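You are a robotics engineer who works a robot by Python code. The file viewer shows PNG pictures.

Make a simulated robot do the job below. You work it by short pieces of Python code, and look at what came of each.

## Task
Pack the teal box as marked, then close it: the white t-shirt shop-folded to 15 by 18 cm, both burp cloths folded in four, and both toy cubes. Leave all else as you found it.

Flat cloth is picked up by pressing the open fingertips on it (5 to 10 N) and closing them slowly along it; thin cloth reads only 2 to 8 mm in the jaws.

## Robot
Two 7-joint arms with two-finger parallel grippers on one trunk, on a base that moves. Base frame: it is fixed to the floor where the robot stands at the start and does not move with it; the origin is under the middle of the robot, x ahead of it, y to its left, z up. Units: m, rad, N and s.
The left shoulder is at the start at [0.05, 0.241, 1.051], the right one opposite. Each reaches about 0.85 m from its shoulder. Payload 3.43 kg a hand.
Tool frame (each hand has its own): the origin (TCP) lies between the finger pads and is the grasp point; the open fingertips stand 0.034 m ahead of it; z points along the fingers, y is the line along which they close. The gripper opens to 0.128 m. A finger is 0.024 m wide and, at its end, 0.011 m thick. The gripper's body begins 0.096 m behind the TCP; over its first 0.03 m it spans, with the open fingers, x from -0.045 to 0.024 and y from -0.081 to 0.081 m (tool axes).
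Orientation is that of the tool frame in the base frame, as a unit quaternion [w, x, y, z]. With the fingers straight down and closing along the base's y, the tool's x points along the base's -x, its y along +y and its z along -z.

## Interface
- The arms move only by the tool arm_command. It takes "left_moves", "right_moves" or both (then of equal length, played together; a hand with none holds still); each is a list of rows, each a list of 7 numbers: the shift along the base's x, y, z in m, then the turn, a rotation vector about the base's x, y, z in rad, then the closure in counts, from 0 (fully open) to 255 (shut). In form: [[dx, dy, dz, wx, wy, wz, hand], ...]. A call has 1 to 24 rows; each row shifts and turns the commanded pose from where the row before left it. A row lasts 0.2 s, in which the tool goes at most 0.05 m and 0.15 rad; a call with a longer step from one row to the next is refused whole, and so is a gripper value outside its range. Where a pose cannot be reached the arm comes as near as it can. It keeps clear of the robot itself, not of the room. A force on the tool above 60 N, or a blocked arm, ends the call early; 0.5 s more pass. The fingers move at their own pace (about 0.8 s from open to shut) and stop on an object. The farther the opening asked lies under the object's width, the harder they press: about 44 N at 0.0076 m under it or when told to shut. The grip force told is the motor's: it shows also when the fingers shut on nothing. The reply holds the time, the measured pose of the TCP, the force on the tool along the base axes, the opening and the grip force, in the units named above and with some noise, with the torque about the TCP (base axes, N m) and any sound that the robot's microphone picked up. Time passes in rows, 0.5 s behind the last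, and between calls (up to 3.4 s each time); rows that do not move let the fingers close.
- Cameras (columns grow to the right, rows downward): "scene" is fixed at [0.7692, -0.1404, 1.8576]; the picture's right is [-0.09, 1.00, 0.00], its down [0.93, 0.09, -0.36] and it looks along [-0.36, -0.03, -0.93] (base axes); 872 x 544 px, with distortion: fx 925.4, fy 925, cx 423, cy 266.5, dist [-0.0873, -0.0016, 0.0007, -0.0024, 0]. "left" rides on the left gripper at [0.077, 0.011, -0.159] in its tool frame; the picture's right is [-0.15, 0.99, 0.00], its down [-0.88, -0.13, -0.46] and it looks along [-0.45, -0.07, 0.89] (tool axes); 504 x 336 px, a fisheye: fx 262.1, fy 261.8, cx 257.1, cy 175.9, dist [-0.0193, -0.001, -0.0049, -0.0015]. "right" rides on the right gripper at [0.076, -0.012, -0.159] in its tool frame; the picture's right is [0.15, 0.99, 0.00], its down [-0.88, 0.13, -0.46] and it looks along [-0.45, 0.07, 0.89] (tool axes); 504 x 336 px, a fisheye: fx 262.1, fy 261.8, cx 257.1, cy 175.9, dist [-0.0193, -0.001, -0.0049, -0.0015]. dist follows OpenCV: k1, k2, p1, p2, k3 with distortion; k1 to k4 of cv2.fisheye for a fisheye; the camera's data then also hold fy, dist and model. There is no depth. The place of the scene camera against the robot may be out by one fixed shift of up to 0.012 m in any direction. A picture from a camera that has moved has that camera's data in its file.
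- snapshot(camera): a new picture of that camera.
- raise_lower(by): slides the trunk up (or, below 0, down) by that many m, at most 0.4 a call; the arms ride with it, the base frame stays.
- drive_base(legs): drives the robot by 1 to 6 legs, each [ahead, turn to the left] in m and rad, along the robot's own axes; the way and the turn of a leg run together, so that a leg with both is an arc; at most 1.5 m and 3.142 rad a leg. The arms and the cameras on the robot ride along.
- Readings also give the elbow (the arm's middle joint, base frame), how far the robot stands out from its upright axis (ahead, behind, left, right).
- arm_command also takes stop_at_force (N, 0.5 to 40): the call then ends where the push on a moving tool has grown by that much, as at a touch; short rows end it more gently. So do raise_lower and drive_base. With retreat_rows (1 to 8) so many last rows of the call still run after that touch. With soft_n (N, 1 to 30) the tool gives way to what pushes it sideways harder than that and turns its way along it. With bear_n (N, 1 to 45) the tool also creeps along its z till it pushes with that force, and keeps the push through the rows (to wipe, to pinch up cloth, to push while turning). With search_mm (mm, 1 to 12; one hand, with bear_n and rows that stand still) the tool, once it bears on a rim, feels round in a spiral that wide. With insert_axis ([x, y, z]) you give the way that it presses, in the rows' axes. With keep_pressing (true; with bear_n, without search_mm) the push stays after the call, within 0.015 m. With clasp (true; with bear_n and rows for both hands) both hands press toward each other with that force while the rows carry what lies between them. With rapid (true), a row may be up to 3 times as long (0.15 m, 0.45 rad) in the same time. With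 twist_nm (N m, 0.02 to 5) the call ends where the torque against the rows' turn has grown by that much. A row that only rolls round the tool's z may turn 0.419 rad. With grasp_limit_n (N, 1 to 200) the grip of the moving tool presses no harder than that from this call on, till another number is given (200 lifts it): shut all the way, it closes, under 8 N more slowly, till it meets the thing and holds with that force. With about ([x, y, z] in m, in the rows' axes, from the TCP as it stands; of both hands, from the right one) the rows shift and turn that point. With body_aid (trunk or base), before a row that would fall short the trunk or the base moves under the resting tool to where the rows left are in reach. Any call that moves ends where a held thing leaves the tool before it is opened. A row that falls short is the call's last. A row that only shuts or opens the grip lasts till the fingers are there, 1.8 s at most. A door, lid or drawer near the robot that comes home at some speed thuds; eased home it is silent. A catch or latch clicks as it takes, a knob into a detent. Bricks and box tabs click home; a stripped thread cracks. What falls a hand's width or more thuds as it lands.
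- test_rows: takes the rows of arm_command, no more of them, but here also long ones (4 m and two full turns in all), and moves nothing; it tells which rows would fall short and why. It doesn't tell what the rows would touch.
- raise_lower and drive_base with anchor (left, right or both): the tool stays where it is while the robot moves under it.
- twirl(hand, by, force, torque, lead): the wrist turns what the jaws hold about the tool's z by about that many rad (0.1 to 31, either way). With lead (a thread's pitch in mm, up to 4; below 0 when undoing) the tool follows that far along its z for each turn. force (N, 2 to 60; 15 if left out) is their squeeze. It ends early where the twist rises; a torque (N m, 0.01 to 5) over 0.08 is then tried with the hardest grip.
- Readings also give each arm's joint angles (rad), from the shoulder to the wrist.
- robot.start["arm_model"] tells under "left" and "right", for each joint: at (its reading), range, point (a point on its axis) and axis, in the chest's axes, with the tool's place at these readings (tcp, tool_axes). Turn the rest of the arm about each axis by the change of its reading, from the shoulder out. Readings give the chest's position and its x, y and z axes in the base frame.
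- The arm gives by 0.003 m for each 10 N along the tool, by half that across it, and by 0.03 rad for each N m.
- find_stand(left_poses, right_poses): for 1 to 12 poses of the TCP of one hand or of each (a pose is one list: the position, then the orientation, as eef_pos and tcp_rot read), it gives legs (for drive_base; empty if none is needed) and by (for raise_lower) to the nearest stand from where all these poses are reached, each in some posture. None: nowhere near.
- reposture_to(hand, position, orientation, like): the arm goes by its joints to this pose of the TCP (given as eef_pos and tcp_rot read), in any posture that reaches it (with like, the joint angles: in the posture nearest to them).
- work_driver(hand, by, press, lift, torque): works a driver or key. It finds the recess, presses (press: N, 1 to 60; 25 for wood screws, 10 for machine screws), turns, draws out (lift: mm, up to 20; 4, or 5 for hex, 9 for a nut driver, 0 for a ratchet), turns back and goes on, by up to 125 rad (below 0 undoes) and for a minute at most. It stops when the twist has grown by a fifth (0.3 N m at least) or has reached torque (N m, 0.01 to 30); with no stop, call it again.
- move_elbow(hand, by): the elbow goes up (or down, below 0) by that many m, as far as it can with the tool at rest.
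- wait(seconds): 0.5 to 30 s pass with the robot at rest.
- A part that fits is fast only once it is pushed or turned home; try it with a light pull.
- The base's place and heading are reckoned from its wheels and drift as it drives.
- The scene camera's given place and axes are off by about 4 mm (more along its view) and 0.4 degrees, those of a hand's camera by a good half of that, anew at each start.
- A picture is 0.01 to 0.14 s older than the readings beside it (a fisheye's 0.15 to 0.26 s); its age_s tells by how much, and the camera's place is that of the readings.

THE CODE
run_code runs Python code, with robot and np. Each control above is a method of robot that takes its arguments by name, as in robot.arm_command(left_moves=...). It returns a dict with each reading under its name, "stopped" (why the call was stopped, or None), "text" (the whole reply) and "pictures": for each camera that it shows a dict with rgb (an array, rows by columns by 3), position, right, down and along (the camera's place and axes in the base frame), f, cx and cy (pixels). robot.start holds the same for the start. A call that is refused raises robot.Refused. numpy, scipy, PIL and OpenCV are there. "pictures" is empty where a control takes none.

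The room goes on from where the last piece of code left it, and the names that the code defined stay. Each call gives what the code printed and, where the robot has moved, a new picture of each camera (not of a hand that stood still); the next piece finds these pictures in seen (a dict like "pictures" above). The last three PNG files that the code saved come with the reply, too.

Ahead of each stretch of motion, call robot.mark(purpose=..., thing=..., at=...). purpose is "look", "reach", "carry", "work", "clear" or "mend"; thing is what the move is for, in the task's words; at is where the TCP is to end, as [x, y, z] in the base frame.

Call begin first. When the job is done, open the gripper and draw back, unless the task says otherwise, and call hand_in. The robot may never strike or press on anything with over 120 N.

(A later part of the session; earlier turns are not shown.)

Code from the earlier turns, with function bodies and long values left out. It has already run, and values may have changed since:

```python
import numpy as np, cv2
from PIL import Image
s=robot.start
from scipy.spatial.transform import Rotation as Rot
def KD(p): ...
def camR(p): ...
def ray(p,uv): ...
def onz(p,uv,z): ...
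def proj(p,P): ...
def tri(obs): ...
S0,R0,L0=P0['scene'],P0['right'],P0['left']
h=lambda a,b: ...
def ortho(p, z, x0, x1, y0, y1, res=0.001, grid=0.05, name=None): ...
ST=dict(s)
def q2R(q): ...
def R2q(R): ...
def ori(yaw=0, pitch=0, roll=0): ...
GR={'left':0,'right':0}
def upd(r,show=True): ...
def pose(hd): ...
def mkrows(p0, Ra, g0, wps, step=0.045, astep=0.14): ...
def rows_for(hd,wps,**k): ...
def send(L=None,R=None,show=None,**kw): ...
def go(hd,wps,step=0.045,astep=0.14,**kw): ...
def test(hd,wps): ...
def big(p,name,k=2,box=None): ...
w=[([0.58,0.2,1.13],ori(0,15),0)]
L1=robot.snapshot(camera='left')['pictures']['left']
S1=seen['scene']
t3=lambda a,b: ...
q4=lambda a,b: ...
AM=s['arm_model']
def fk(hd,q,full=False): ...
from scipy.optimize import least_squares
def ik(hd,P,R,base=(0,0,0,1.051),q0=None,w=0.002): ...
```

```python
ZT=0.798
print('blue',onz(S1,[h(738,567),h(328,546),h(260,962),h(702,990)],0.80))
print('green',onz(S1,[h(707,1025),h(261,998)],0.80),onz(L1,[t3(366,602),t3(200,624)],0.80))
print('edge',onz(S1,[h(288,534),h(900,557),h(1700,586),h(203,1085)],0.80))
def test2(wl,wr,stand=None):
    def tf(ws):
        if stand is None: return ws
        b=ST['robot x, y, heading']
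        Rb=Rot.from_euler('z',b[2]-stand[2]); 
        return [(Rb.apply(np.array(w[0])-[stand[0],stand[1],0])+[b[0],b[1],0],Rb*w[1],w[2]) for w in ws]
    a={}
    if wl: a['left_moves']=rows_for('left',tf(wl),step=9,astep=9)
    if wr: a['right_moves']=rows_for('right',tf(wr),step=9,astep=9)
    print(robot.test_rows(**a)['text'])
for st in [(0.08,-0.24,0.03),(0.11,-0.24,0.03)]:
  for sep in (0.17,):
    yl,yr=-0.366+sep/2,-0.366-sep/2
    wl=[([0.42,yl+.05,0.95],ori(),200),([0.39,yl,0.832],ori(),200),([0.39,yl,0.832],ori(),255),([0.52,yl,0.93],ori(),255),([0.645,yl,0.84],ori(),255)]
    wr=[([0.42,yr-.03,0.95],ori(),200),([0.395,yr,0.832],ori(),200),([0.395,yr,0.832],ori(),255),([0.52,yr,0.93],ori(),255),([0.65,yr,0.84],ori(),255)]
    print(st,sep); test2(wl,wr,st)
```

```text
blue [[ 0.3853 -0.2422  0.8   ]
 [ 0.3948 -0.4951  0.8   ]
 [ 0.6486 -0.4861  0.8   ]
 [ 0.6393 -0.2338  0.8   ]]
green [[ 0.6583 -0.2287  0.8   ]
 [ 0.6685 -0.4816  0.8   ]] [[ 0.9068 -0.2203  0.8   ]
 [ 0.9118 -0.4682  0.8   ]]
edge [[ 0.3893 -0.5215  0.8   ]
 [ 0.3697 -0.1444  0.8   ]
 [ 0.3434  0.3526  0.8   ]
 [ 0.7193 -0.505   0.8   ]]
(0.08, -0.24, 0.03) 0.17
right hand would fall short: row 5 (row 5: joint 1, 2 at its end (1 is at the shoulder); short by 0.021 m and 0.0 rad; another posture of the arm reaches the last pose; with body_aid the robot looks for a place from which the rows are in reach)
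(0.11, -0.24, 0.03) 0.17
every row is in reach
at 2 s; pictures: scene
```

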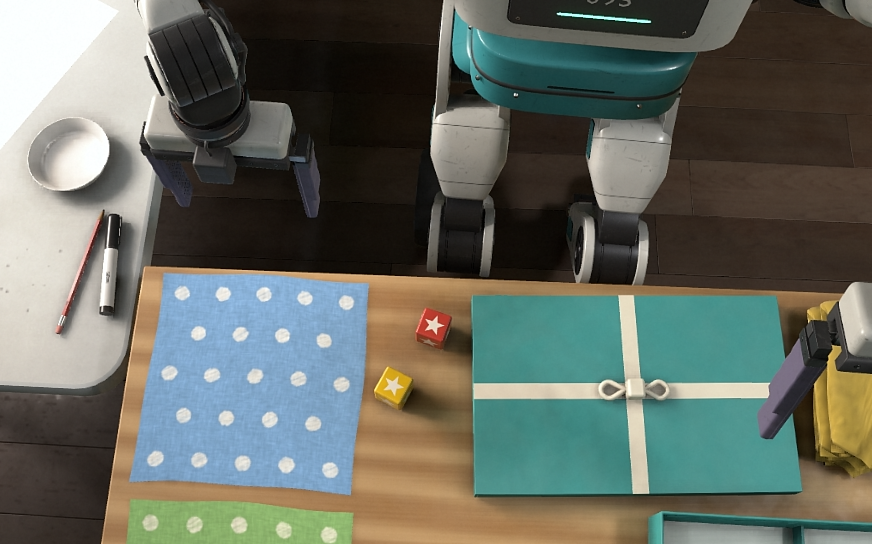

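```python
seed=[1.6,0.8,-1.4,1.6,-1.3,1.6,-2.2]
for hd,sg in(('right',-1),('left',1)):
  for P in ([0.42,0.15*sg,1.02],[0.3,0.22*sg,0.83],[0.55,0.22*sg,0.83],[0.3,-0.05*sg,0.83],[0.52,-0.05*sg,0.83]):
    q,e=ik(hd,P,ori(),q0=seed); print(hd,P,q.round(2),round(e,4),(fk(hd,q,True)[2][3]+[0,0,1.051]).round(2))
for hd,sg in(('right',-1),('left',1)):
  for yw in(-30,0,30):
    q,e=ik(hd,[0.42,0.15*sg,0.9],ori(yw),q0=seed); print(hd,yw,q.round(2),round(e,4))
print(ST['left_joint angles'],ST['left_elbow'])
```

```text
right [0.42, -0.15, 1.02] [ 1.93  0.61 -1.38  1.7  -1.21  1.91 -1.96] 0.0 [ 0.3  -0.4   1.15]
right [0.3, -0.22, 0.83] [ 1.55  1.09 -1.49  2.43 -1.52  1.62 -1.81] 0.0 [ 0.21 -0.51  1.05]
right [0.55, -0.22, 0.83] [ 1.6   0.62 -1.56  1.35 -1.56  1.6  -2.41] 0.0 [ 0.31 -0.41  1.06]
right [0.3, 0.05, 0.83] [ 1.63  0.08 -1.57  1.91 -1.52  1.56 -1.3 ] 0.0 [ 0.36 -0.24  1.07]
right [0.52, 0.05, 0.83] [ 1.62 -0.06 -1.59  1.01 -1.52  1.57 -2.07] 0.0 [ 0.36 -0.2   1.06]
left [0.42, 0.15, 1.02] [ 1.93  0.61 -1.38  1.7  -1.21  1.91 -1.96] 0.0 [0.3  0.4  1.15]
left [0.3, 0.22, 0.83] [ 1.55  1.09 -1.48  2.43 -1.52  1.62 -1.8 ] 0.0 [0.21 0.51 1.05]
left [0.55, 0.22, 0.83] [ 1.6   0.62 -1.56  1.35 -1.56  1.6  -2.41] 0.0 [0.31 0.41 1.06]
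left [0.3, -0.05, 0.83] [ 1.63  0.08 -1.57  1.91 -1.52  1.56 -1.3 ] 0.0 [0.36 0.24 1.07]
left [0.52, -0.05, 0.83] [ 1.62 -0.06 -1.59  1.01 -1.52  1.57 -2.07] 0.0 [0.36 0.2  1.06]
right -30 [ 1.73  0.69 -1.49  1.89 -1.39  1.7  -1.4 ] 0.0
right 0 [ 1.71  0.68 -1.47  1.89 -1.4   1.72 -1.92] 0.0
right 30 [ 1.69  0.68 -1.45  1.89 -1.42  1.73 -2.44] 0.0
left -30 [ 1.69  0.68 -1.45  1.89 -1.41  1.73 -2.44] 0.0
left 0 [ 1.71  0.68 -1.47  1.89 -1.4   1.72 -1.92] 0.0
left 30 [ 1.73  0.69 -1.49  1.89 -1.39  1.7  -1.4 ] 0.0
[2.126, 0.387, -1.515, 0.934, -1.445, 1.866, -2.567] [0.3, 0.34, 1.207]
at 2 s; pictures: none, as the robot has not moved
```

```python
Pq=[0.40,-0.21,1.03]
q,e=ik('right',Pq,ori(),q0=seed); print(q,e)
robot.mark(purpose='reach',thing='blue burp cloth',at=[0.51,-0.44,1.03])
r=upd(robot.reposture_to(hand='right',position=Pq,orientation=R2q(ori()),like=[float(v) for v in q]))
print(r['right_joint angles'],r['stands out'])
```

```text
[ 1.9456  0.7884 -1.342   1.7939 -1.1746  1.9771 -2.0222] 1.0187346249953637e-05
t 6.5 stopped: None
  left [0.5803, 0.2005, 1.1298] [0.131, -0.001, 0.991, 0.0] F [0.3, 0.4, 0.9] w 0.1281 g 0.1
  right [0.4001, -0.2102, 1.0298] [-0.001, 0.0, 1.0, 0.0] F [0.5, 1.0, -0.1] w 0.1281 g 0.0
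[1.977, 0.794, -1.384, 1.792, -1.159, 1.955, -2.033] [0.6, 0.28, 0.4, 0.51]
at 6 s; pictures: scene, right
```

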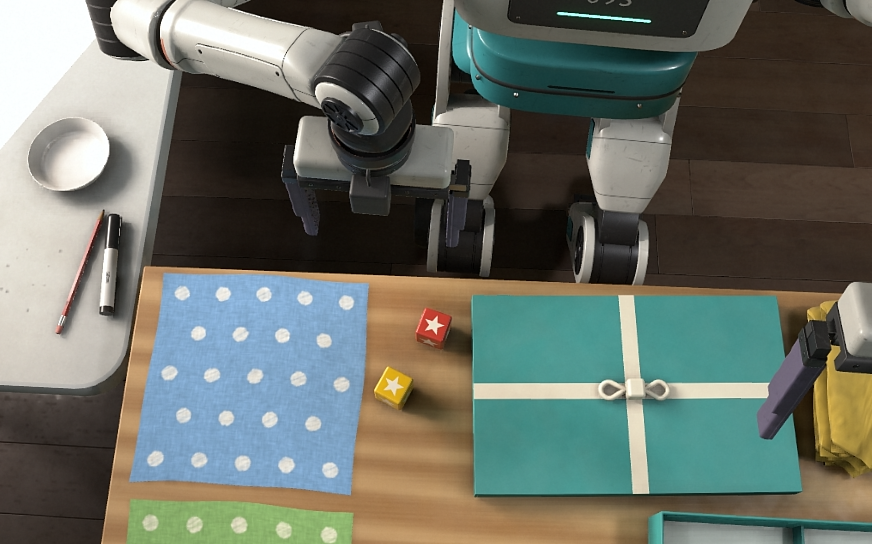

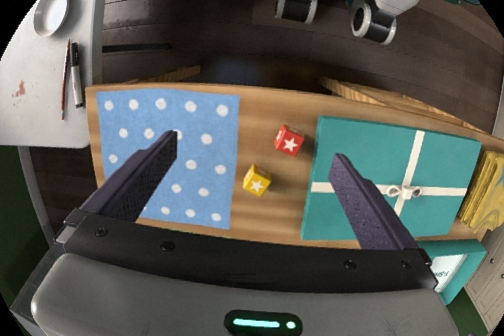

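```python
R1=seen['right']; S2=seen['scene']
b=ST['robot x, y, heading']; tx,ty,th=0.11,-0.24,0.04
a=np.arctan2(ty-b[1],tx-b[0]); d=np.hypot(ty-b[1],tx-b[0])
robot.mark(purpose='reach',thing='blue burp cloth',at=[0.52,-0.43,1.03])
r=upd(robot.drive_base(legs=[[0,float(a-b[2])],[float(d),0],[0,float(th-a)]]))
print(r['robot x, y, heading'],r['text'][-300:])
```

```text
t 14.3 stopped: None
  left [0.6753, -0.0226, 1.1296] [0.131, -0.016, 0.991, 0.002] F [-0.6, 1.5, 0.0] w 0.1281 g 0.1
  right [0.5084, -0.4383, 1.03] [0.001, -0.016, 1.0, 0.0] F [-0.1, -1.2, -0.5] w 0.1281 g 0.1
[0.1012, -0.2411, 0.028] .957, -2.032]
right_elbow: [0.377, -0.68, 1.146]
trunk travel left (down, up): [-0.222, 0.179]
robot x, y, heading: [0.1012, -0.2411, 0.028]
stands out: [0.6, 0.28, 0.4, 0.51]
chest position: [0.102, -0.2406, 1.0511]
chest axes: [[0.9995, 0.0305, 0.0], [-0.0305, 0.9995, 0.0002], [0.0, -0.0002, 1.0]]
at 14 s; pictures: scene, right, left
```

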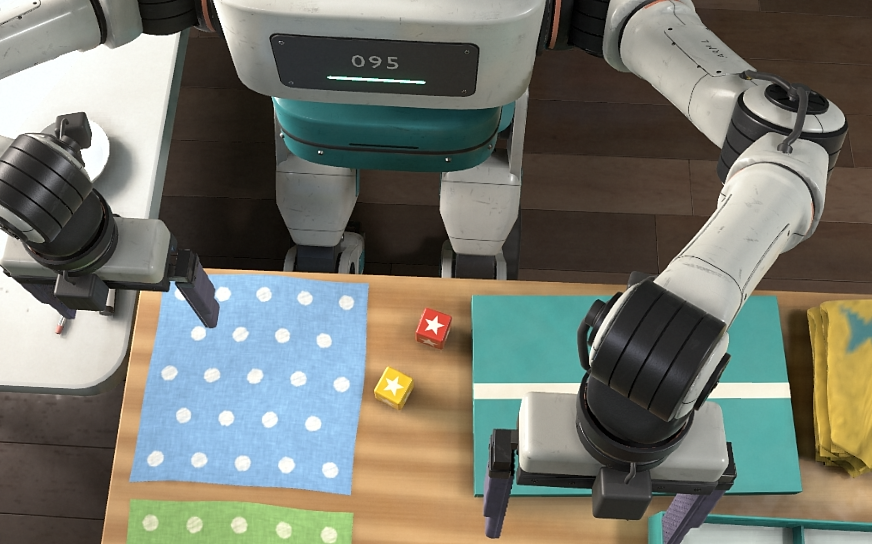

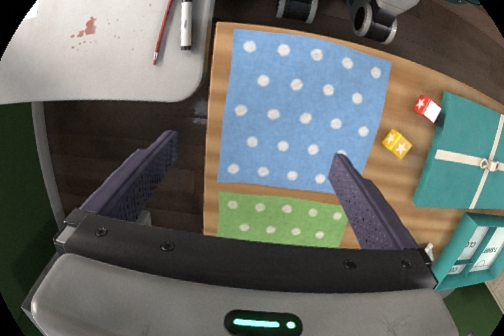

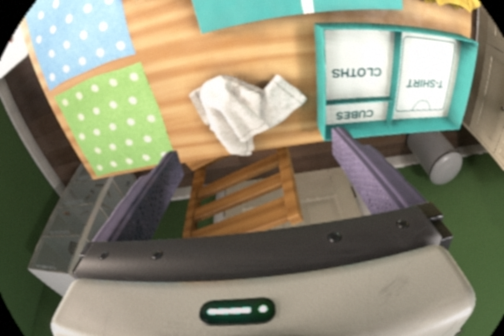

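```python
S3=seen['scene']; R2=robot.snapshot(camera='right')['pictures']['right']; L2=robot.snapshot(camera='left')['pictures']['left']
dots_px=[(365,586),(446,587),(527,588),(609,595),(693,605),(397,667),(481,668),(565,671),(648,681),(339,746),(424,750),(510,751),(596,757),(683,769),(367,831),(453,836),(539,839),(626,847),(311,917),(398,920),(485,927),(573,930),(660,940),(301,1046),(389,1050),(479,1050),(567,1060),(658,1070)]
DOT=onz(S0,[h(*d) for d in dots_px],0.80)
def find_dots(p,pts,z=0.80,win=0.021):
    out=[]
    for i,P in enumerate(pts):
        c=np.array(P[:2]); ok=True
        for it in range(3):
            g=np.arange(-win,win+1e-6,0.001); X,Y=np.meshgrid(c[0]+g,c[1]+g,indexing='ij')
            uv=proj(p,np.stack([X.ravel(),Y.ravel(),np.full(X.size,z)],1)).astype(np.float32)
            H,W=p['rgb'].shape[:2]
            if uv.min()<1 or uv[:,0].max()>W-2 or uv[:,1].max()>H-2: 
                if it==2 or uv[len(uv)//2].min()<8 or uv[len(uv)//2,0]>W-8 or uv[len(uv)//2,1]>H-8: ok=False;break
            im=cv2.remap(p['rgb'],uv[:,0].reshape(X.shape),uv[:,1].reshape(X.shape),cv2.INTER_LINEAR).astype(float)
            v=im.min(2); disk=np.hypot(X-c[0],Y-c[1])<(win if it==0 else 0.016)
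            lo,hi=np.percentile(v[disk],25),np.percentile(v[disk],98)
            m=(v>(lo+hi)/2)&disk
            if m.sum()<10 or hi-lo<20: ok=False;break
            c=np.array([X[m].mean(),Y[m].mean()])
        if ok and 180<m.sum()<380 and v[disk].min()>0.7*lo and abs(X[m].std()-Y[m].std())<0.001: out.append((i,proj(p,[c[0],c[1],z])[0]))
    return out
OBS={}
for n,p in dict(S0=S0,R0=R0,L0=L0,L1=L1,R1=R1,R2=R2,L2=L2).items():
    OBS[n]=(p,find_dots(p,DOT)); 
    d=np.array([onz(p,uv,0.80)[0,:2]-DOT[i,:2] for i,uv in OBS[n][1]])
    print(n,len(d),d.mean(0) if len(d) else '',d.std(0) if len(d) else '')
ortho(L2,0.80,0.55,1.0,-0.55,0.55,0.0008,name='a.png')
ortho(R2,0.80,0.3,0.85,-0.6,0.2,0.0008,name='b.png')
big(L2,'c.png',6,(160,40,340,180))
```

```text
S0 23 [-0.     -0.0002] [0.0003 0.0003]
R0 13 [0.0039 0.006 ] [0.001  0.0013]
L0 22 [0.0001 0.0112] [0.0024 0.0018]
L1 21 [0.003  0.0112] [0.0022 0.0017]
R1 16 [0.0041 0.0063] [0.0017 0.0012]
R2 26 [0.0035 0.0007] [0.0021 0.0012]
L2 18 [0.0015 0.0038] [0.0018 0.0015]
at 14 s; pictures: a.png, b.png, c.png
```

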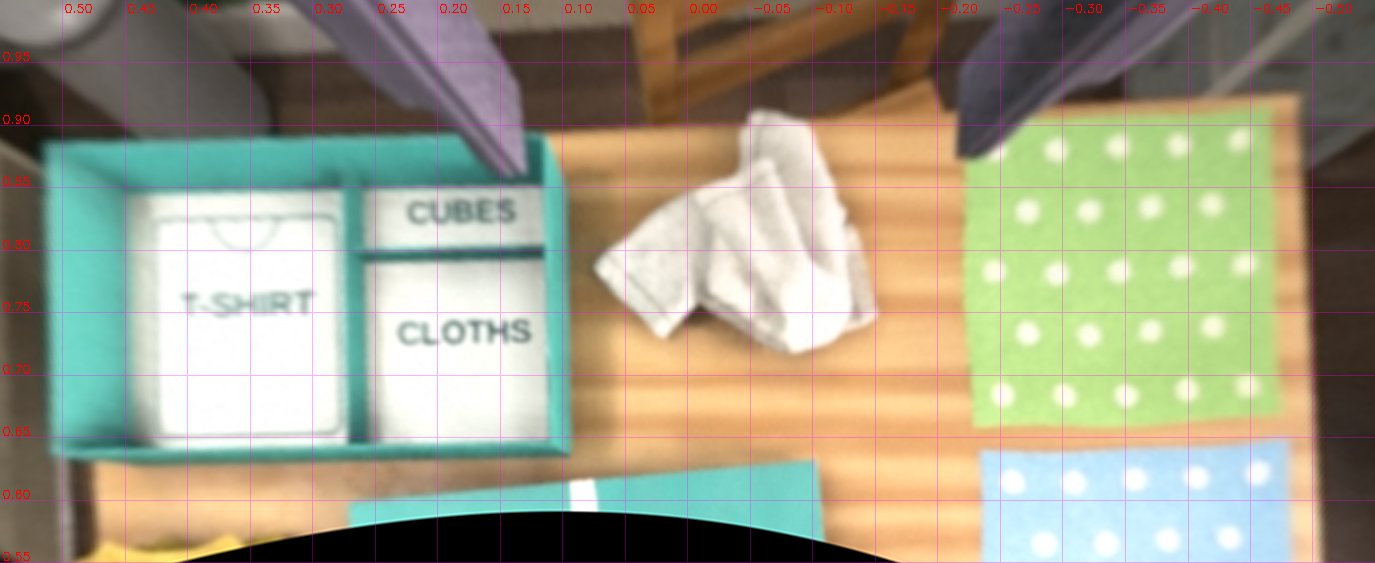

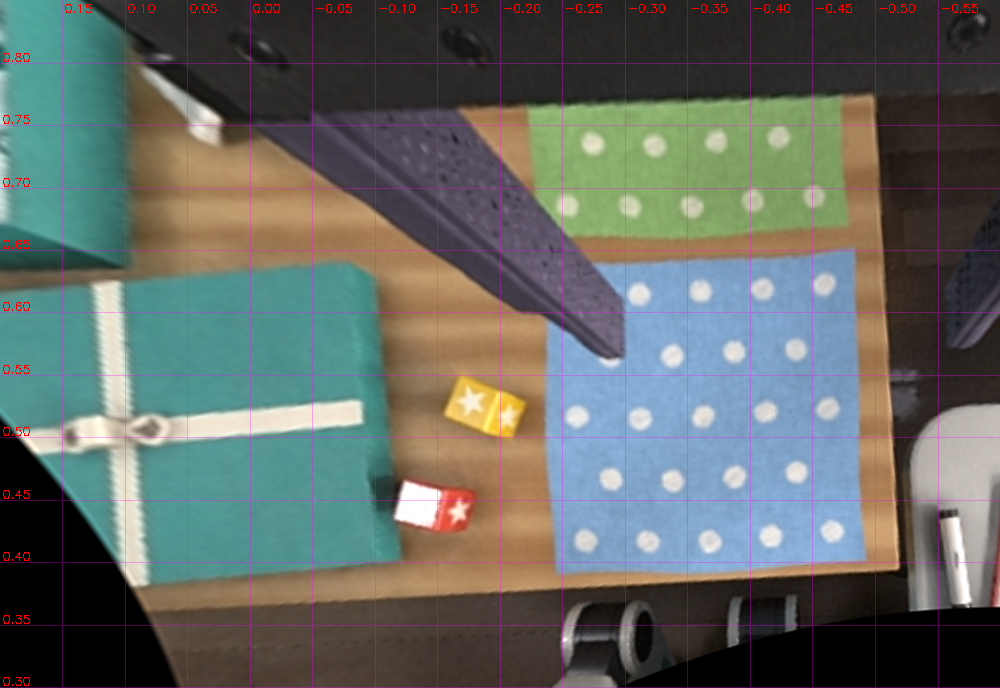

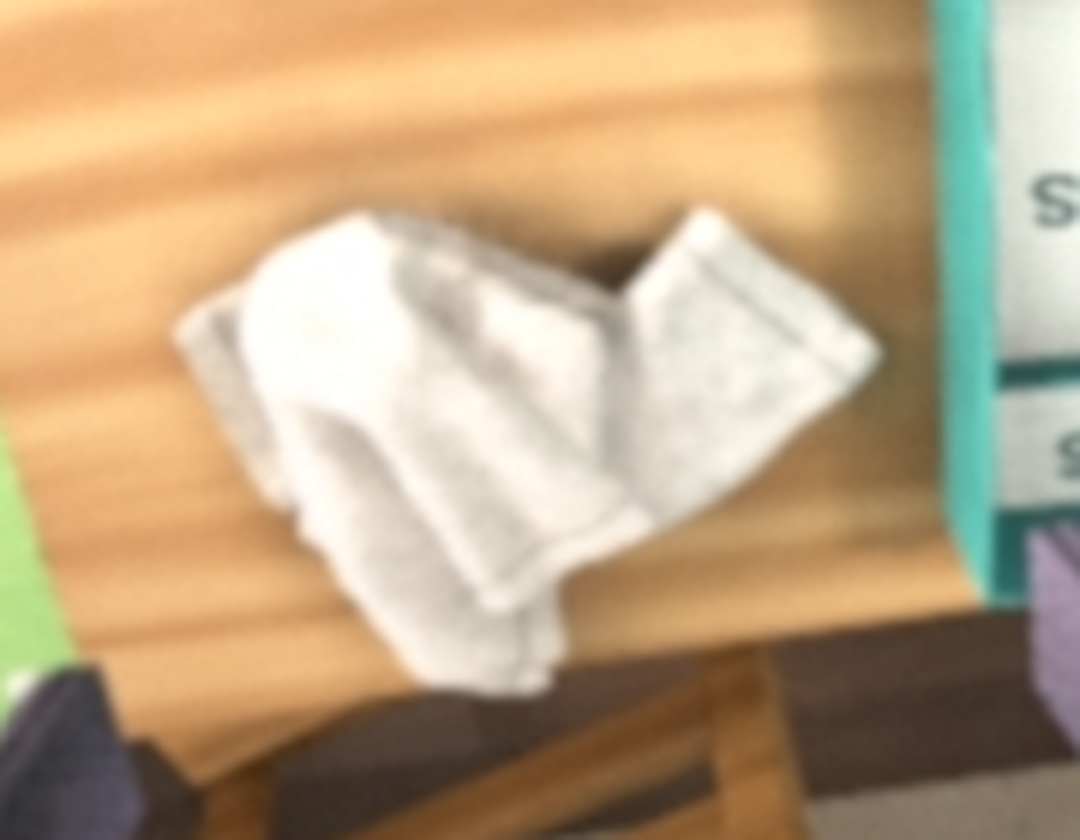

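```python
OBS['S0']=(S0,OBS['S0'][1]+[(i,np.array(h(*dots_px[i]))) for i in range(23,28)])
def adj(p,c,drift=None):
    p=dict(p); R=camR(p); o=np.array(p['position'],float)
    o=o+R@c[3:6]; R=R@Rot.from_rotvec(c[:3]).as_matrix()
    if drift is not None:
        Rd=Rot.from_euler('z',drift[2]).as_matrix(); c0=np.array([0.55,-0.25,0])
        o=Rd@(o-c0)+c0+[drift[0],drift[1],0]; R=Rd@R
    p['position']=o;p['right'],p['down'],p['along']=R.T; return p
def unpack(x): return x[0:6],x[6:12],x[12:18],x[18:21],x[21],x[22:].reshape(-1,2)
def res(x):
    cs,cl,cr,dr,z,D=unpack(x); out=[]
    for n,(p,ob) in OBS.items():
        c={'S':cs,'L':cl,'R':cr}[n[0]]
        pp=adj(p,c,None if n in('R2','L2') else dr)
        idx=[i for i,_ in ob]; uv=np.array([u for _,u in ob])
        out.append(((proj(pp,np.c_[D[idx],np.full(len(idx),z)])-uv)/0.4).ravel())
    out+= [cs[:3]/0.006,cs[3:]/0.008,cl[:3]/0.003,cl[3:]/0.002,cr[:3]/0.003,cr[3:]/0.002,dr/0.02]
    return np.concatenate(out)
x0=np.r_[np.zeros(21),0.80,DOT[:,:2].ravel()]
sol=least_squares(res,x0,loss='soft_l1')
CS,CL,CR,DR,zc,DD=unpack(sol.x)
print(CS,CL,CR,DR,zc,np.sqrt(np.mean(sol.fun**2))*0.4)
def cS(p): return adj(p,CS,DR)
def cL(p): return adj(p,CL)
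def cR(p): return adj(p,CR)
def snap(c):
    p=robot.snapshot(camera=c)['pictures'][c]; return {'scene':cS,'left':cL,'right':cR}[c](p)
print('blue',onz(cS(S1),[h(738,567),h(328,546),h(260,962),h(702,990)],zc))
print('edge',onz(cS(S1),[h(288,534),h(900,557),h(1700,586),h(203,1085)],zc))
```

```text
[-0.0016 -0.0003  0.0003  0.0018  0.0031  0.0156] [ 0.0017 -0.0059  0.0036  0.0013  0.0044 -0.0014] [ 0.0008 -0.0011  0.0032 -0.0009 -0.001  -0.0022] [ 0.0003 -0.0048  0.0001] 0.7993553946815837 0.1457983586877405
blue [[ 0.3899 -0.2441  0.7994]
 [ 0.3993 -0.4933  0.7994]
 [ 0.6493 -0.4846  0.7994]
 [ 0.6402 -0.2359  0.7994]]
edge [[ 0.3938 -0.5194  0.7994]
 [ 0.3746 -0.1478  0.7994]
 [ 0.3487  0.3418  0.7994]
 [ 0.719  -0.5033  0.7994]]
at 14 s; pictures: none, as the robot has not moved
```

```python
ZT=0.799
def cnt(w): return int(round(255*(1-w/0.128)))
def go2(wl,wr,step=0.045,astep=0.14,**kw):
    # waypoint by waypoint, with equal row counts
    pl,Rl=pose('left');pr,Rr=pose('right');gl,gr=GR['left'],GR['right'];L=[];R=[]
    for a,b in zip(wl,wr):
        n=max(len(mkrows(pl,Rl,gl,[a],step,astep)),len(mkrows(pr,Rr,gr,[b],step,astep)))
        L+=mkrows(pl,Rl,gl,[tuple(a[:3])+(n,)],step,astep);R+=mkrows(pr,Rr,gr,[tuple(b[:3])+(n,)],step,astep)
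        pl=pl if a[0] is None else np.array(a[0]);Rl=Rl if a[1] is None else a[1];gl=L[-1][6]
        pr=pr if b[0] is None else np.array(b[0]);Rr=Rr if b[1] is None else b[1];gr=R[-1][6]
    if kw.pop('dry',False):
        print(len(L),robot.test_rows(left_moves=L[:24],right_moves=R[:24])['text']); return
    return send(L=L,R=R,**kw)
O=ori(2)
pl=np.array([0.394,-0.269,0.86]); pr=np.array([0.403,-0.468,0.86])
wl=[(pl+[0.02,0.02,0.07],O,cnt(0.028)),(pl,O,None)]; wr=[(pr+[0.01,0,0.07],O,cnt(0.028)),(pr,O,None)]
go2(wl,wr,dry=True)
robot.mark(purpose='reach',thing='blue burp cloth',at=[0.394,-0.269,0.833])
go2(wl,wr)
Ra=snap('right');La=snap('left')
def draw(p,pts,name,k=2,col=(255,0,0)):
    im=cv2.resize(p['rgb'],None,fx=k,fy=k,interpolation=cv2.INTER_CUBIC)
    for u in proj(p,pts): cv2.drawMarker(im,(int((u[0]+.5)*k),int((u[1]+.5)*k)),col,cv2.MARKER_CROSS,9,1)
    Image.fromarray(im).save(name)
def foot(hd,z=None,w=None):
    p,R=pose(hd); w=ST[hd+'_width'] if w is None else w
    pts=np.array([p+R.apply([sx*0.012,sy*(w/2+d),0.034]) for sx in(-1,1) for sy in(-1,1) for d in(0,0.011)])
    if z is not None: pts[:,2]=z
    return pts
draw(Ra,np.r_[foot('right',ZT),[[0.3993,-0.4933,ZT]]],'a.png');draw(La,np.r_[foot('left',ZT),[[0.3899,-0.2441,ZT]]],'b.png')
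```

```text
11 every row is in reach
t 16.9 stopped: None
  left [0.3934, -0.269, 0.8598] [0.0, -0.017, 1.0, 0.0] F [-0.5, 0.4, 0.0] w 0.0279 g 0.1
  right [0.4023, -0.4676, 0.8598] [-0.001, -0.017, 1.0, -0.003] F [0.2, 0.6, -0.5] w 0.0286 g 0.1
at 17 s; pictures: scene, right, left, a.png, b.png
```

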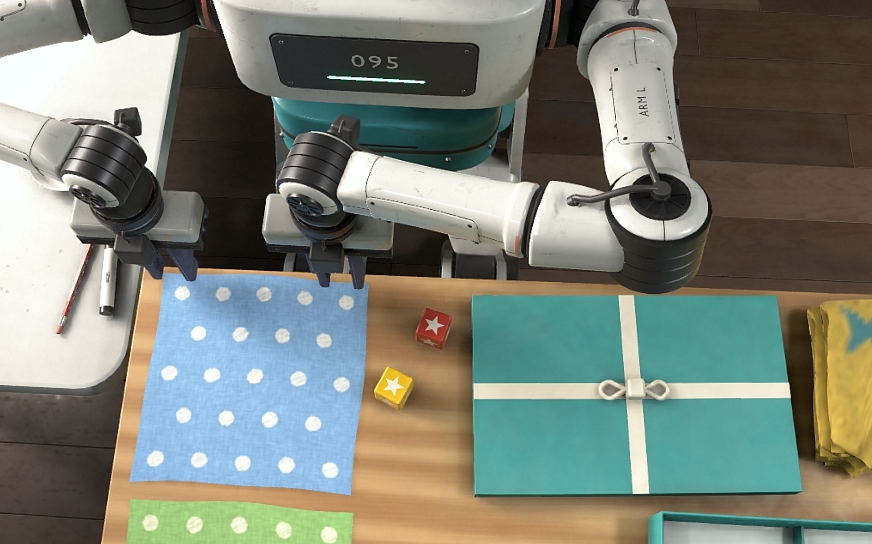

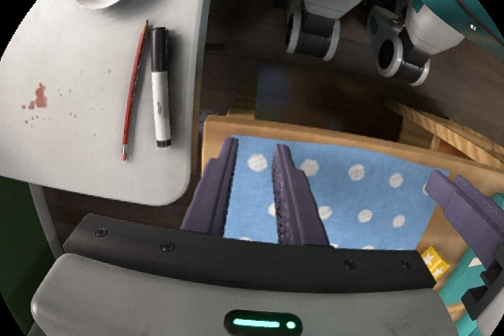

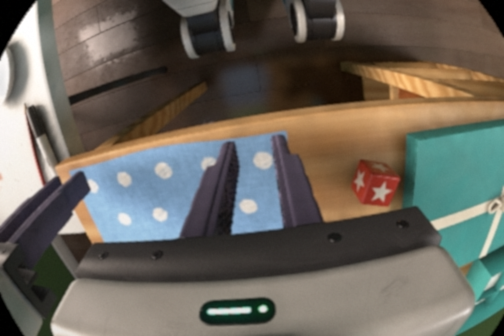

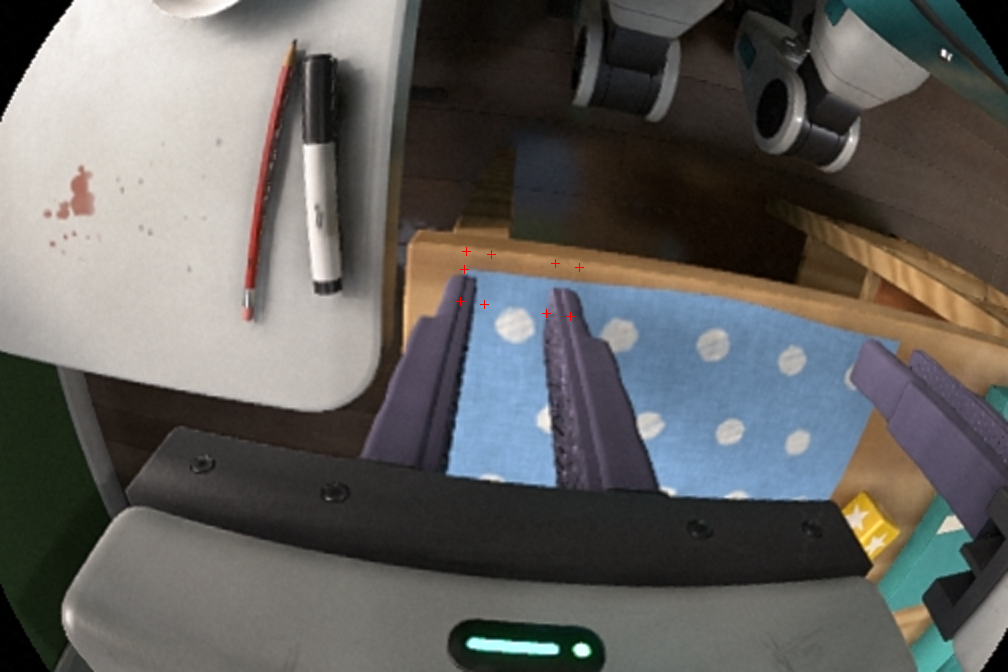

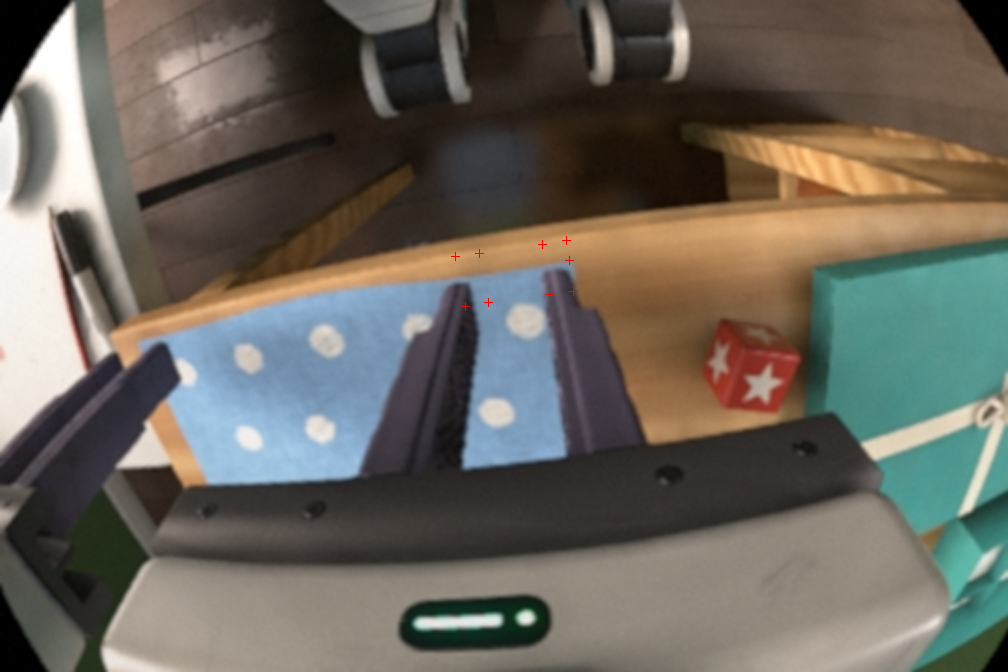

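```python
pl=np.array([0.396,-0.268,0.836]); pr=np.array([0.4035,-0.468,0.836])
go2([(pl,O,None)],[(pr,O,None)])
g0=cnt(0.028); n=7
def pinch_rows(g0,shift,n=7,still=4):
    rows=[[0]*6+[g0] for _ in range(still)]
    for i in range(n): rows.append([float(v)/n for v in shift]+[0,0,0,int(round(g0+(255-g0)*(i+1)/n))])
    return rows+[[0]*6+[255]]*2
r=send(L=pinch_rows(g0,[0,-0.012,0]),R=pinch_rows(g0,[0,0.012,0]),bear_n=7)
print(r['text'])
big(snap('right'),'a.png',4,(150,80,400,250));big(snap('left'),'b.png',4,(130,80,380,250))
```

```text
t 17.6 stopped: None
  left [0.3961, -0.2681, 0.8358] [0.0, -0.017, 1.0, -0.001] F [0.8, 0.1, 1.6] w 0.0279 g 0.0
  right [0.4044, -0.4679, 0.8361] [-0.002, -0.017, 1.0, 0.002] F [0.5, -0.3, 0.9] w 0.0286 g 0.0
t 20.4 stopped: None
  left [0.3966, -0.2792, 0.8353] [0.001, -0.019, 1.0, 0.001] F [0.0, 2.4, 6.8] w 0.0004 g 0.9
  right [0.4039, -0.4561, 0.8353] [0.004, -0.018, 1.0, 0.001] F [-0.4, -2.2, 5.4] w 0.0 g 1.3
time_s: 20.4
left_eef_pos: [0.3966, -0.2792, 0.8353]
left_tcp_rot: [0.001, -0.019, 1.0, 0.001]
left_ft_force: [0.0, 2.4, 6.8]
left_mean force: [0.12, 2.44, 6.91]
left_torque: [0.02, 0.13, 0.02]
left_width: 0.0004
left_grip_force: 0.9
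left_joint angles: [1.82, 0.065, -1.705, 1.937, -1.377, 1.377, -1.299]
left_elbow: [0.446, 0.012, 1.126]
right_eef_pos: [0.4039, -0.4561, 0.8353]
right_tcp_rot: [0.004, -0.018, 1.0, 0.001]
right_ft_force: [-0.4, -2.2, 5.4]
right_mean force: [-0.08, -2.67, 6.8]
right_torque: [0.25, -0.21, -0.02]
right_width: 0.0
right_grip_force: 1.3
right_joint angles: [1.751, 1.119, -1.681, 2.447, -1.485, 1.543, -1.824]
right_elbow: [0.319, -0.745, 1.077]
left joints allow a turn about the tool's z of: [1.571, -4.712]
right joints allow a turn about the tool's z of: [4.712, -1.047]
trunk travel left (down, up): [-0.222, 0.179]
robot x, y, heading: [0.1012, -0.2411, 0.03]
stands out: [0.41, 0.28, 0.3, 0.57]
chest position: [0.1015, -0.2402, 1.0517]
chest axes: [[0.9995, 0.0309, 0.0006], [-0.0309, 0.9995, -0.0003], [-0.0006, 0.0003, 1.0]]
at 20 s; pictures: scene, right, left, a.png, b.png
```

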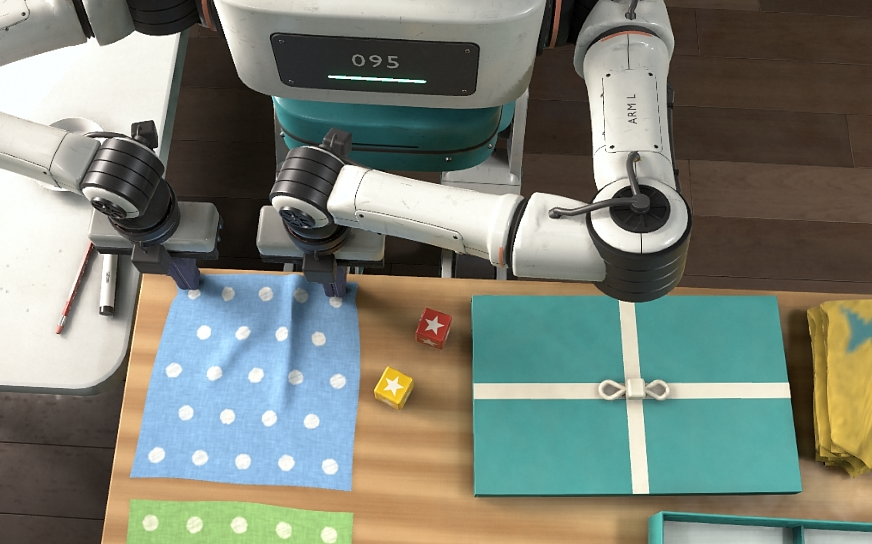

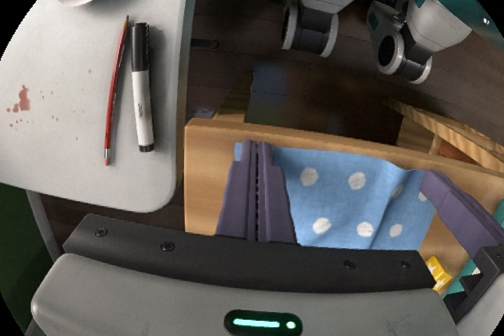

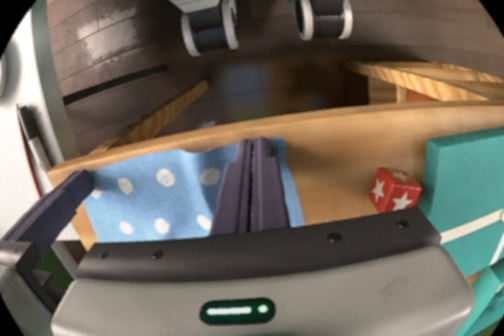

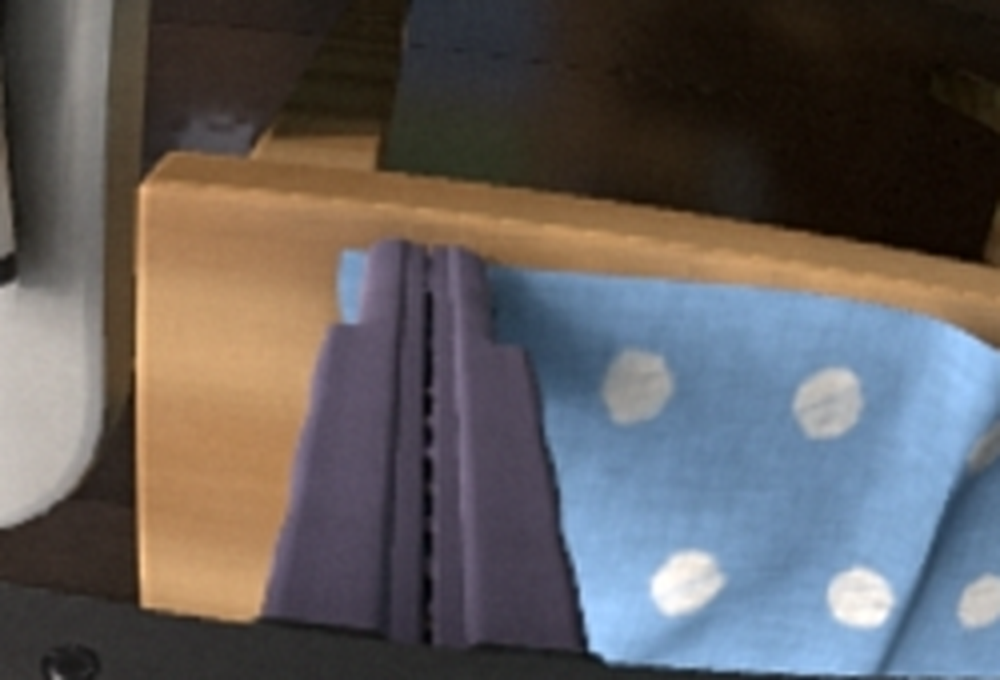

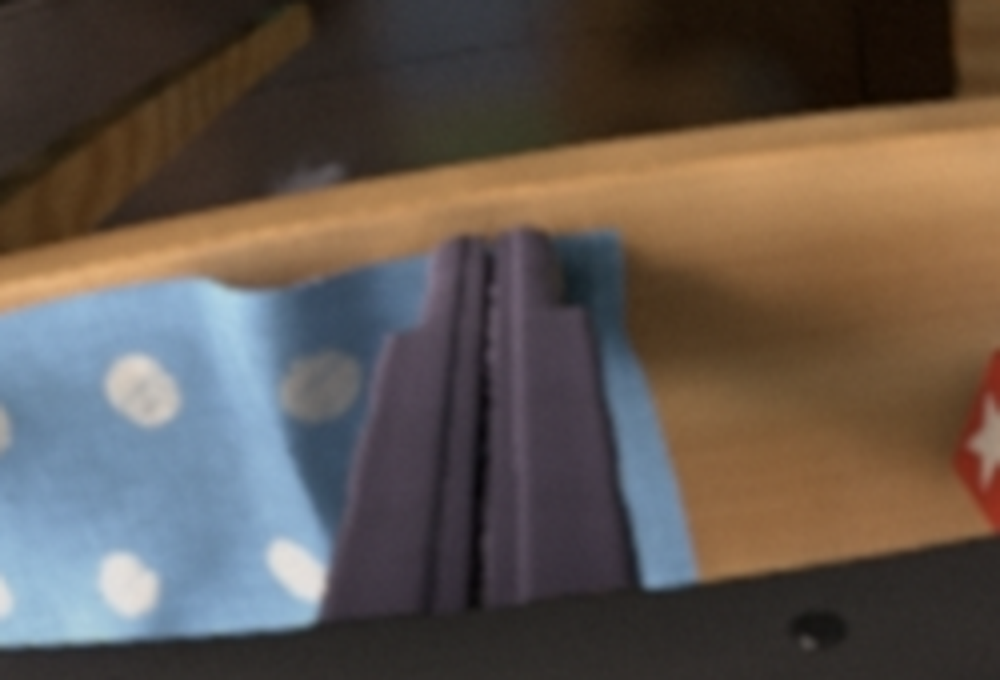

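```python
robot.mark(purpose='work',thing='blue burp cloth',at=[0.405,-0.277,0.868])
r=send(L=[[0]*6+[255]]*2+[[0.002,0.001,0.011,0,0,0,255]]*3,R=[[0]*6+[255]]*2+[[0.002,-0.001,0.011,0,0,0,255]]*3)
big(snap('right'),'a.png',4,(150,80,400,250));big(snap('left'),'b.png',4,(130,80,380,250))
```

```text
t 21.8 stopped: None
  left [0.4029, -0.2764, 0.8662] [0.001, -0.019, 1.0, 0.0] F [-0.5, 0.0, -1.5] w 0.0002 g 0.0
  right [0.4095, -0.4586, 0.8665] [0.003, -0.018, 1.0, 0.002] F [0.6, 0.2, -1.9] w 0.0 g 0.1
at 22 s; pictures: scene, right, left, a.png, b.png
```

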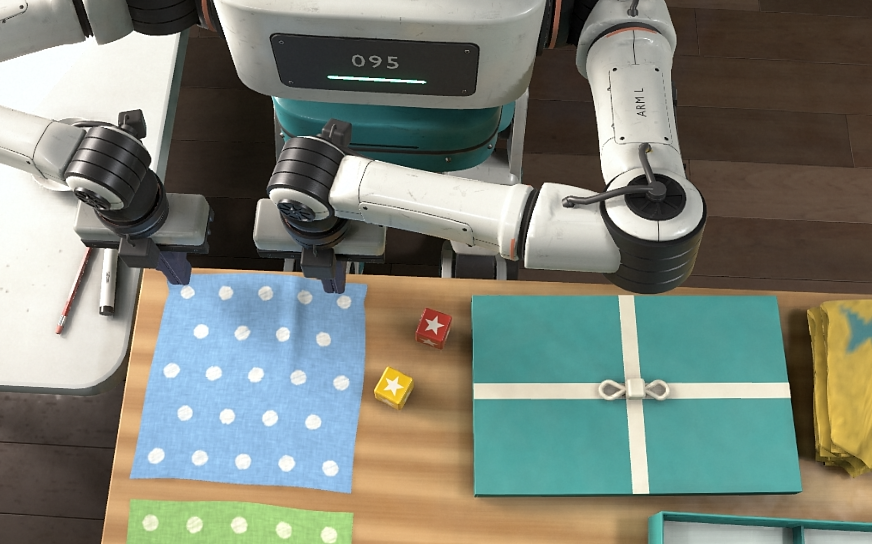

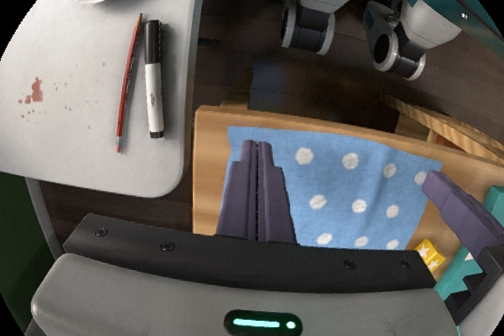

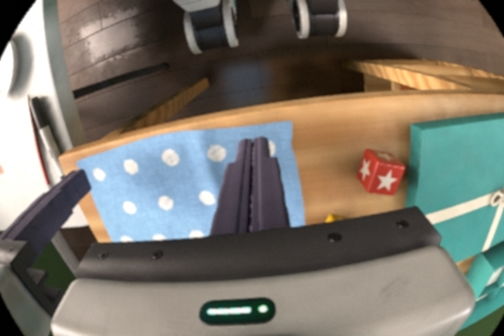

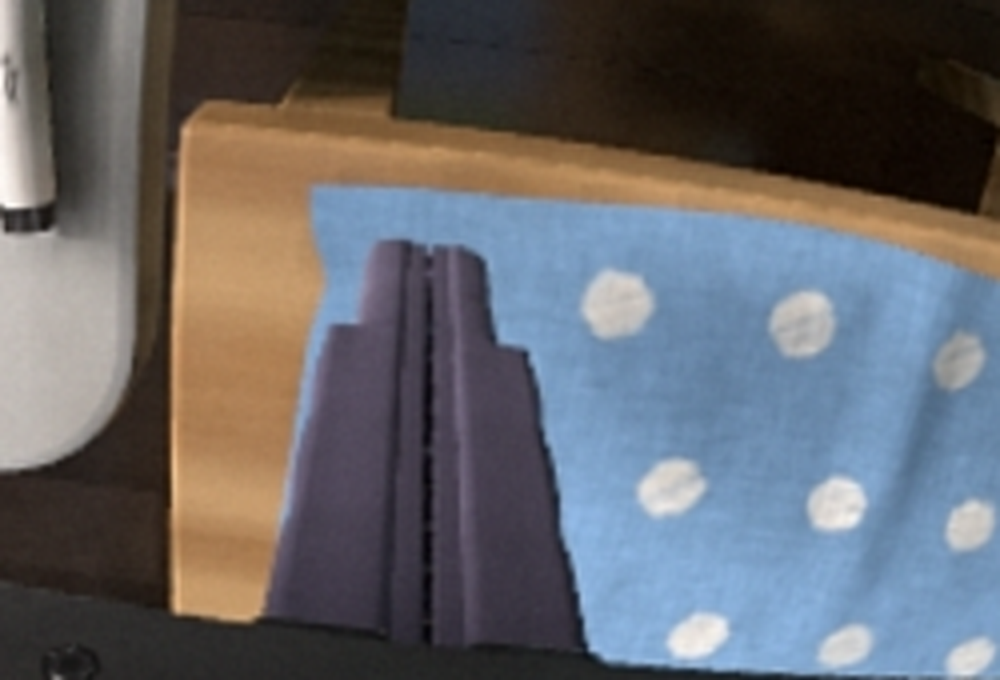

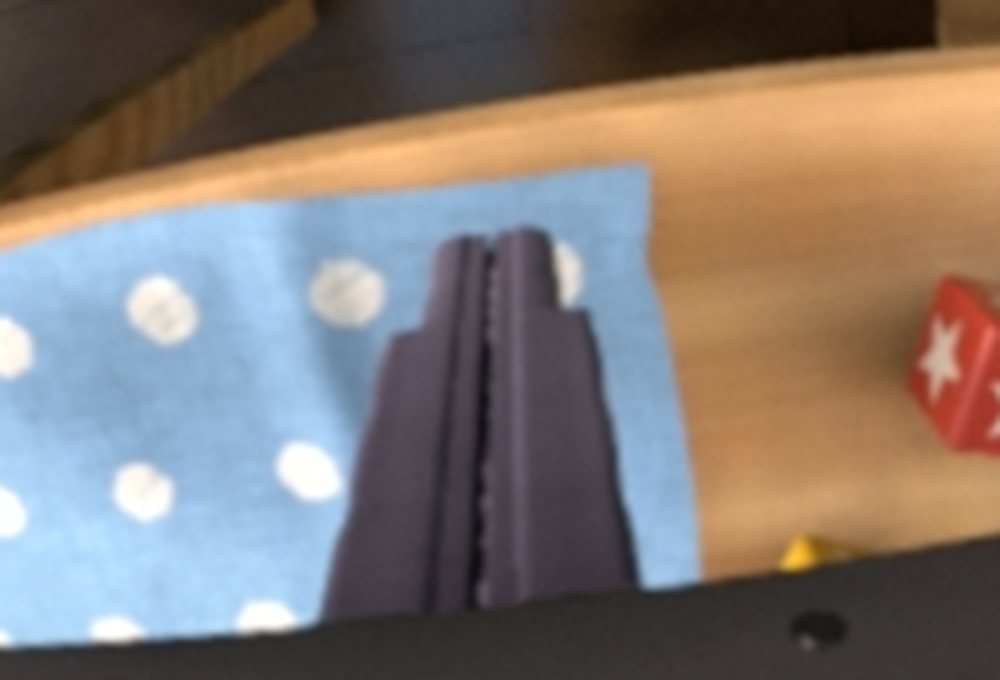

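```python
Sa=snap('scene'); ortho(Sa,ZT+.002,0.36,0.72,-0.55,-0.1,0.0005,name='a.png')
for sep in (0.225,0.21):
    yl,yr=-0.364+sep/2,-0.364-sep/2
    g=cnt(0.08)
    wl=[([0.50,yl+0.01,0.88],ori(92),g),([0.515,yl,0.835],ori(92),g),(None,None,255),([0.61,yl,0.95],None,None),([0.53,yl,0.835],Rot.from_euler('y',-35,degrees=True)*ori(92),None)]
    wr=[([0.51,yr-0.01,0.88],ori(-88),g),([0.523,yr,0.835],ori(-88),g),(None,None,255),([0.618,yr,0.95],None,None),([0.538,yr,0.835],Rot.from_euler('y',-35,degrees=True)*ori(-88),None)]
    go2(wl,wr,step=9,astep=9,dry=True)
```

```text
5 every row is in reach
5 every row is in reach
at 22 s; pictures: scene, a.png
```

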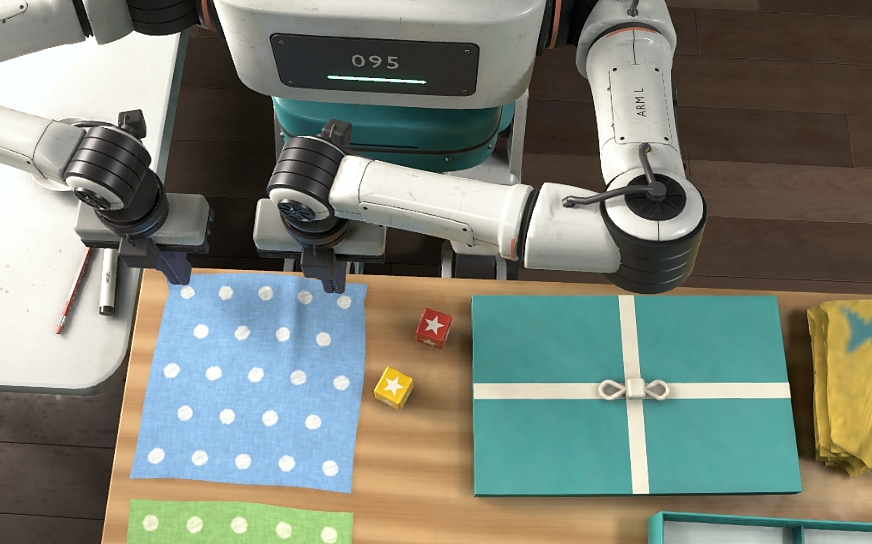

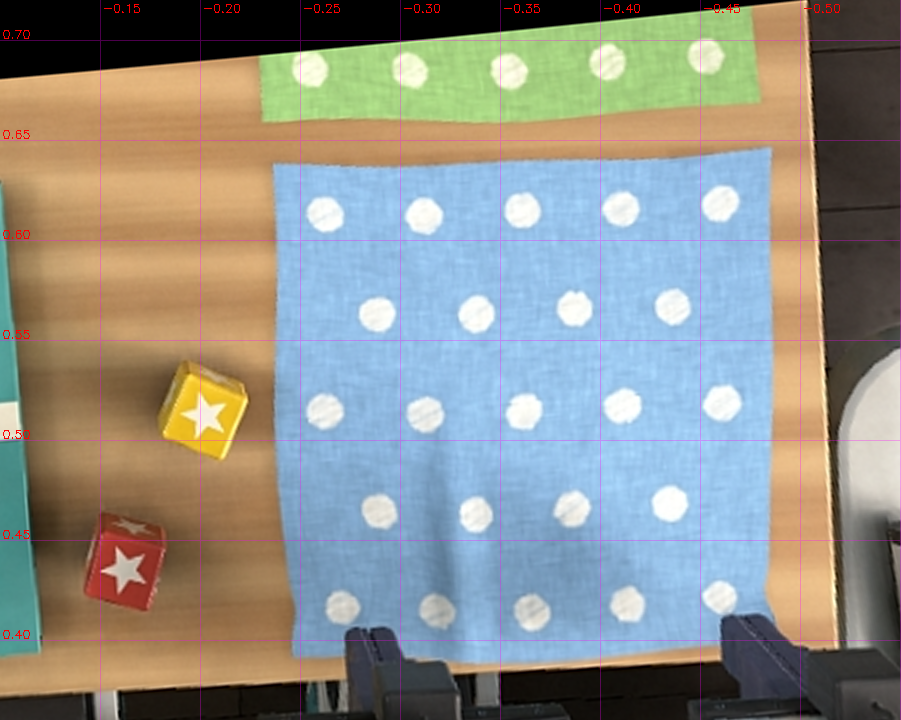

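```python
g=cnt(0.08); OL,OR=ori(91.3),ori(-88.7)
pl=np.array([0.5143,-0.255,0.837]); pr=np.array([0.519,-0.469,0.837])
robot.mark(purpose='mend',thing='blue burp cloth',at=[0.514,-0.255,0.835])
wl=[(pl+[-0.03,0.005,0.05],ori(70),g),(pl+[0,0,0.03],OL,g),(pl,OL,g)]; wr=[(pr+[-0.03,-0.005,0.05],ori(-68),g),(pr+[0,0,0.03],OR,g),(pr,OR,g)]
r=go2(wl,wr)
robot.mark(purpose='work',thing='blue burp cloth',at=[0.514,-0.255,0.835])
if not r['stopped']:
    r=send(L=pinch_rows(g,[0,0,0],n=12),R=pinch_rows(g,[0,0,0],n=12),bear_n=7)
big(snap('right'),'a.png',3,(100,20,420,260));big(snap('left'),'b.png',3,(100,20,420,260))
```

```text
t 24.9 stopped: None
  left [0.5127, -0.2557, 0.836] [-0.001, 0.715, -0.699, -0.001] F [0.7, 0.8, 1.5] w 0.0802 g 0.1
  right [0.519, -0.4697, 0.8367] [-0.001, 0.698, 0.716, 0.001] F [1.3, -0.1, 1.9] w 0.08 g 0.0
t 29.8 stopped: None
  left [0.5123, -0.2563, 0.8411] [-0.002, 0.714, -0.7, 0.001] F [-1.6, 0.5, 9.0] w 0.0027 g 44.0
  right [0.5188, -0.4689, 0.8354] [0.001, 0.699, 0.715, 0.004] F [0.6, 1.7, 6.8] w 0.0021 g 44.4
at 30 s; pictures: scene, right, left, a.png, b.png
```

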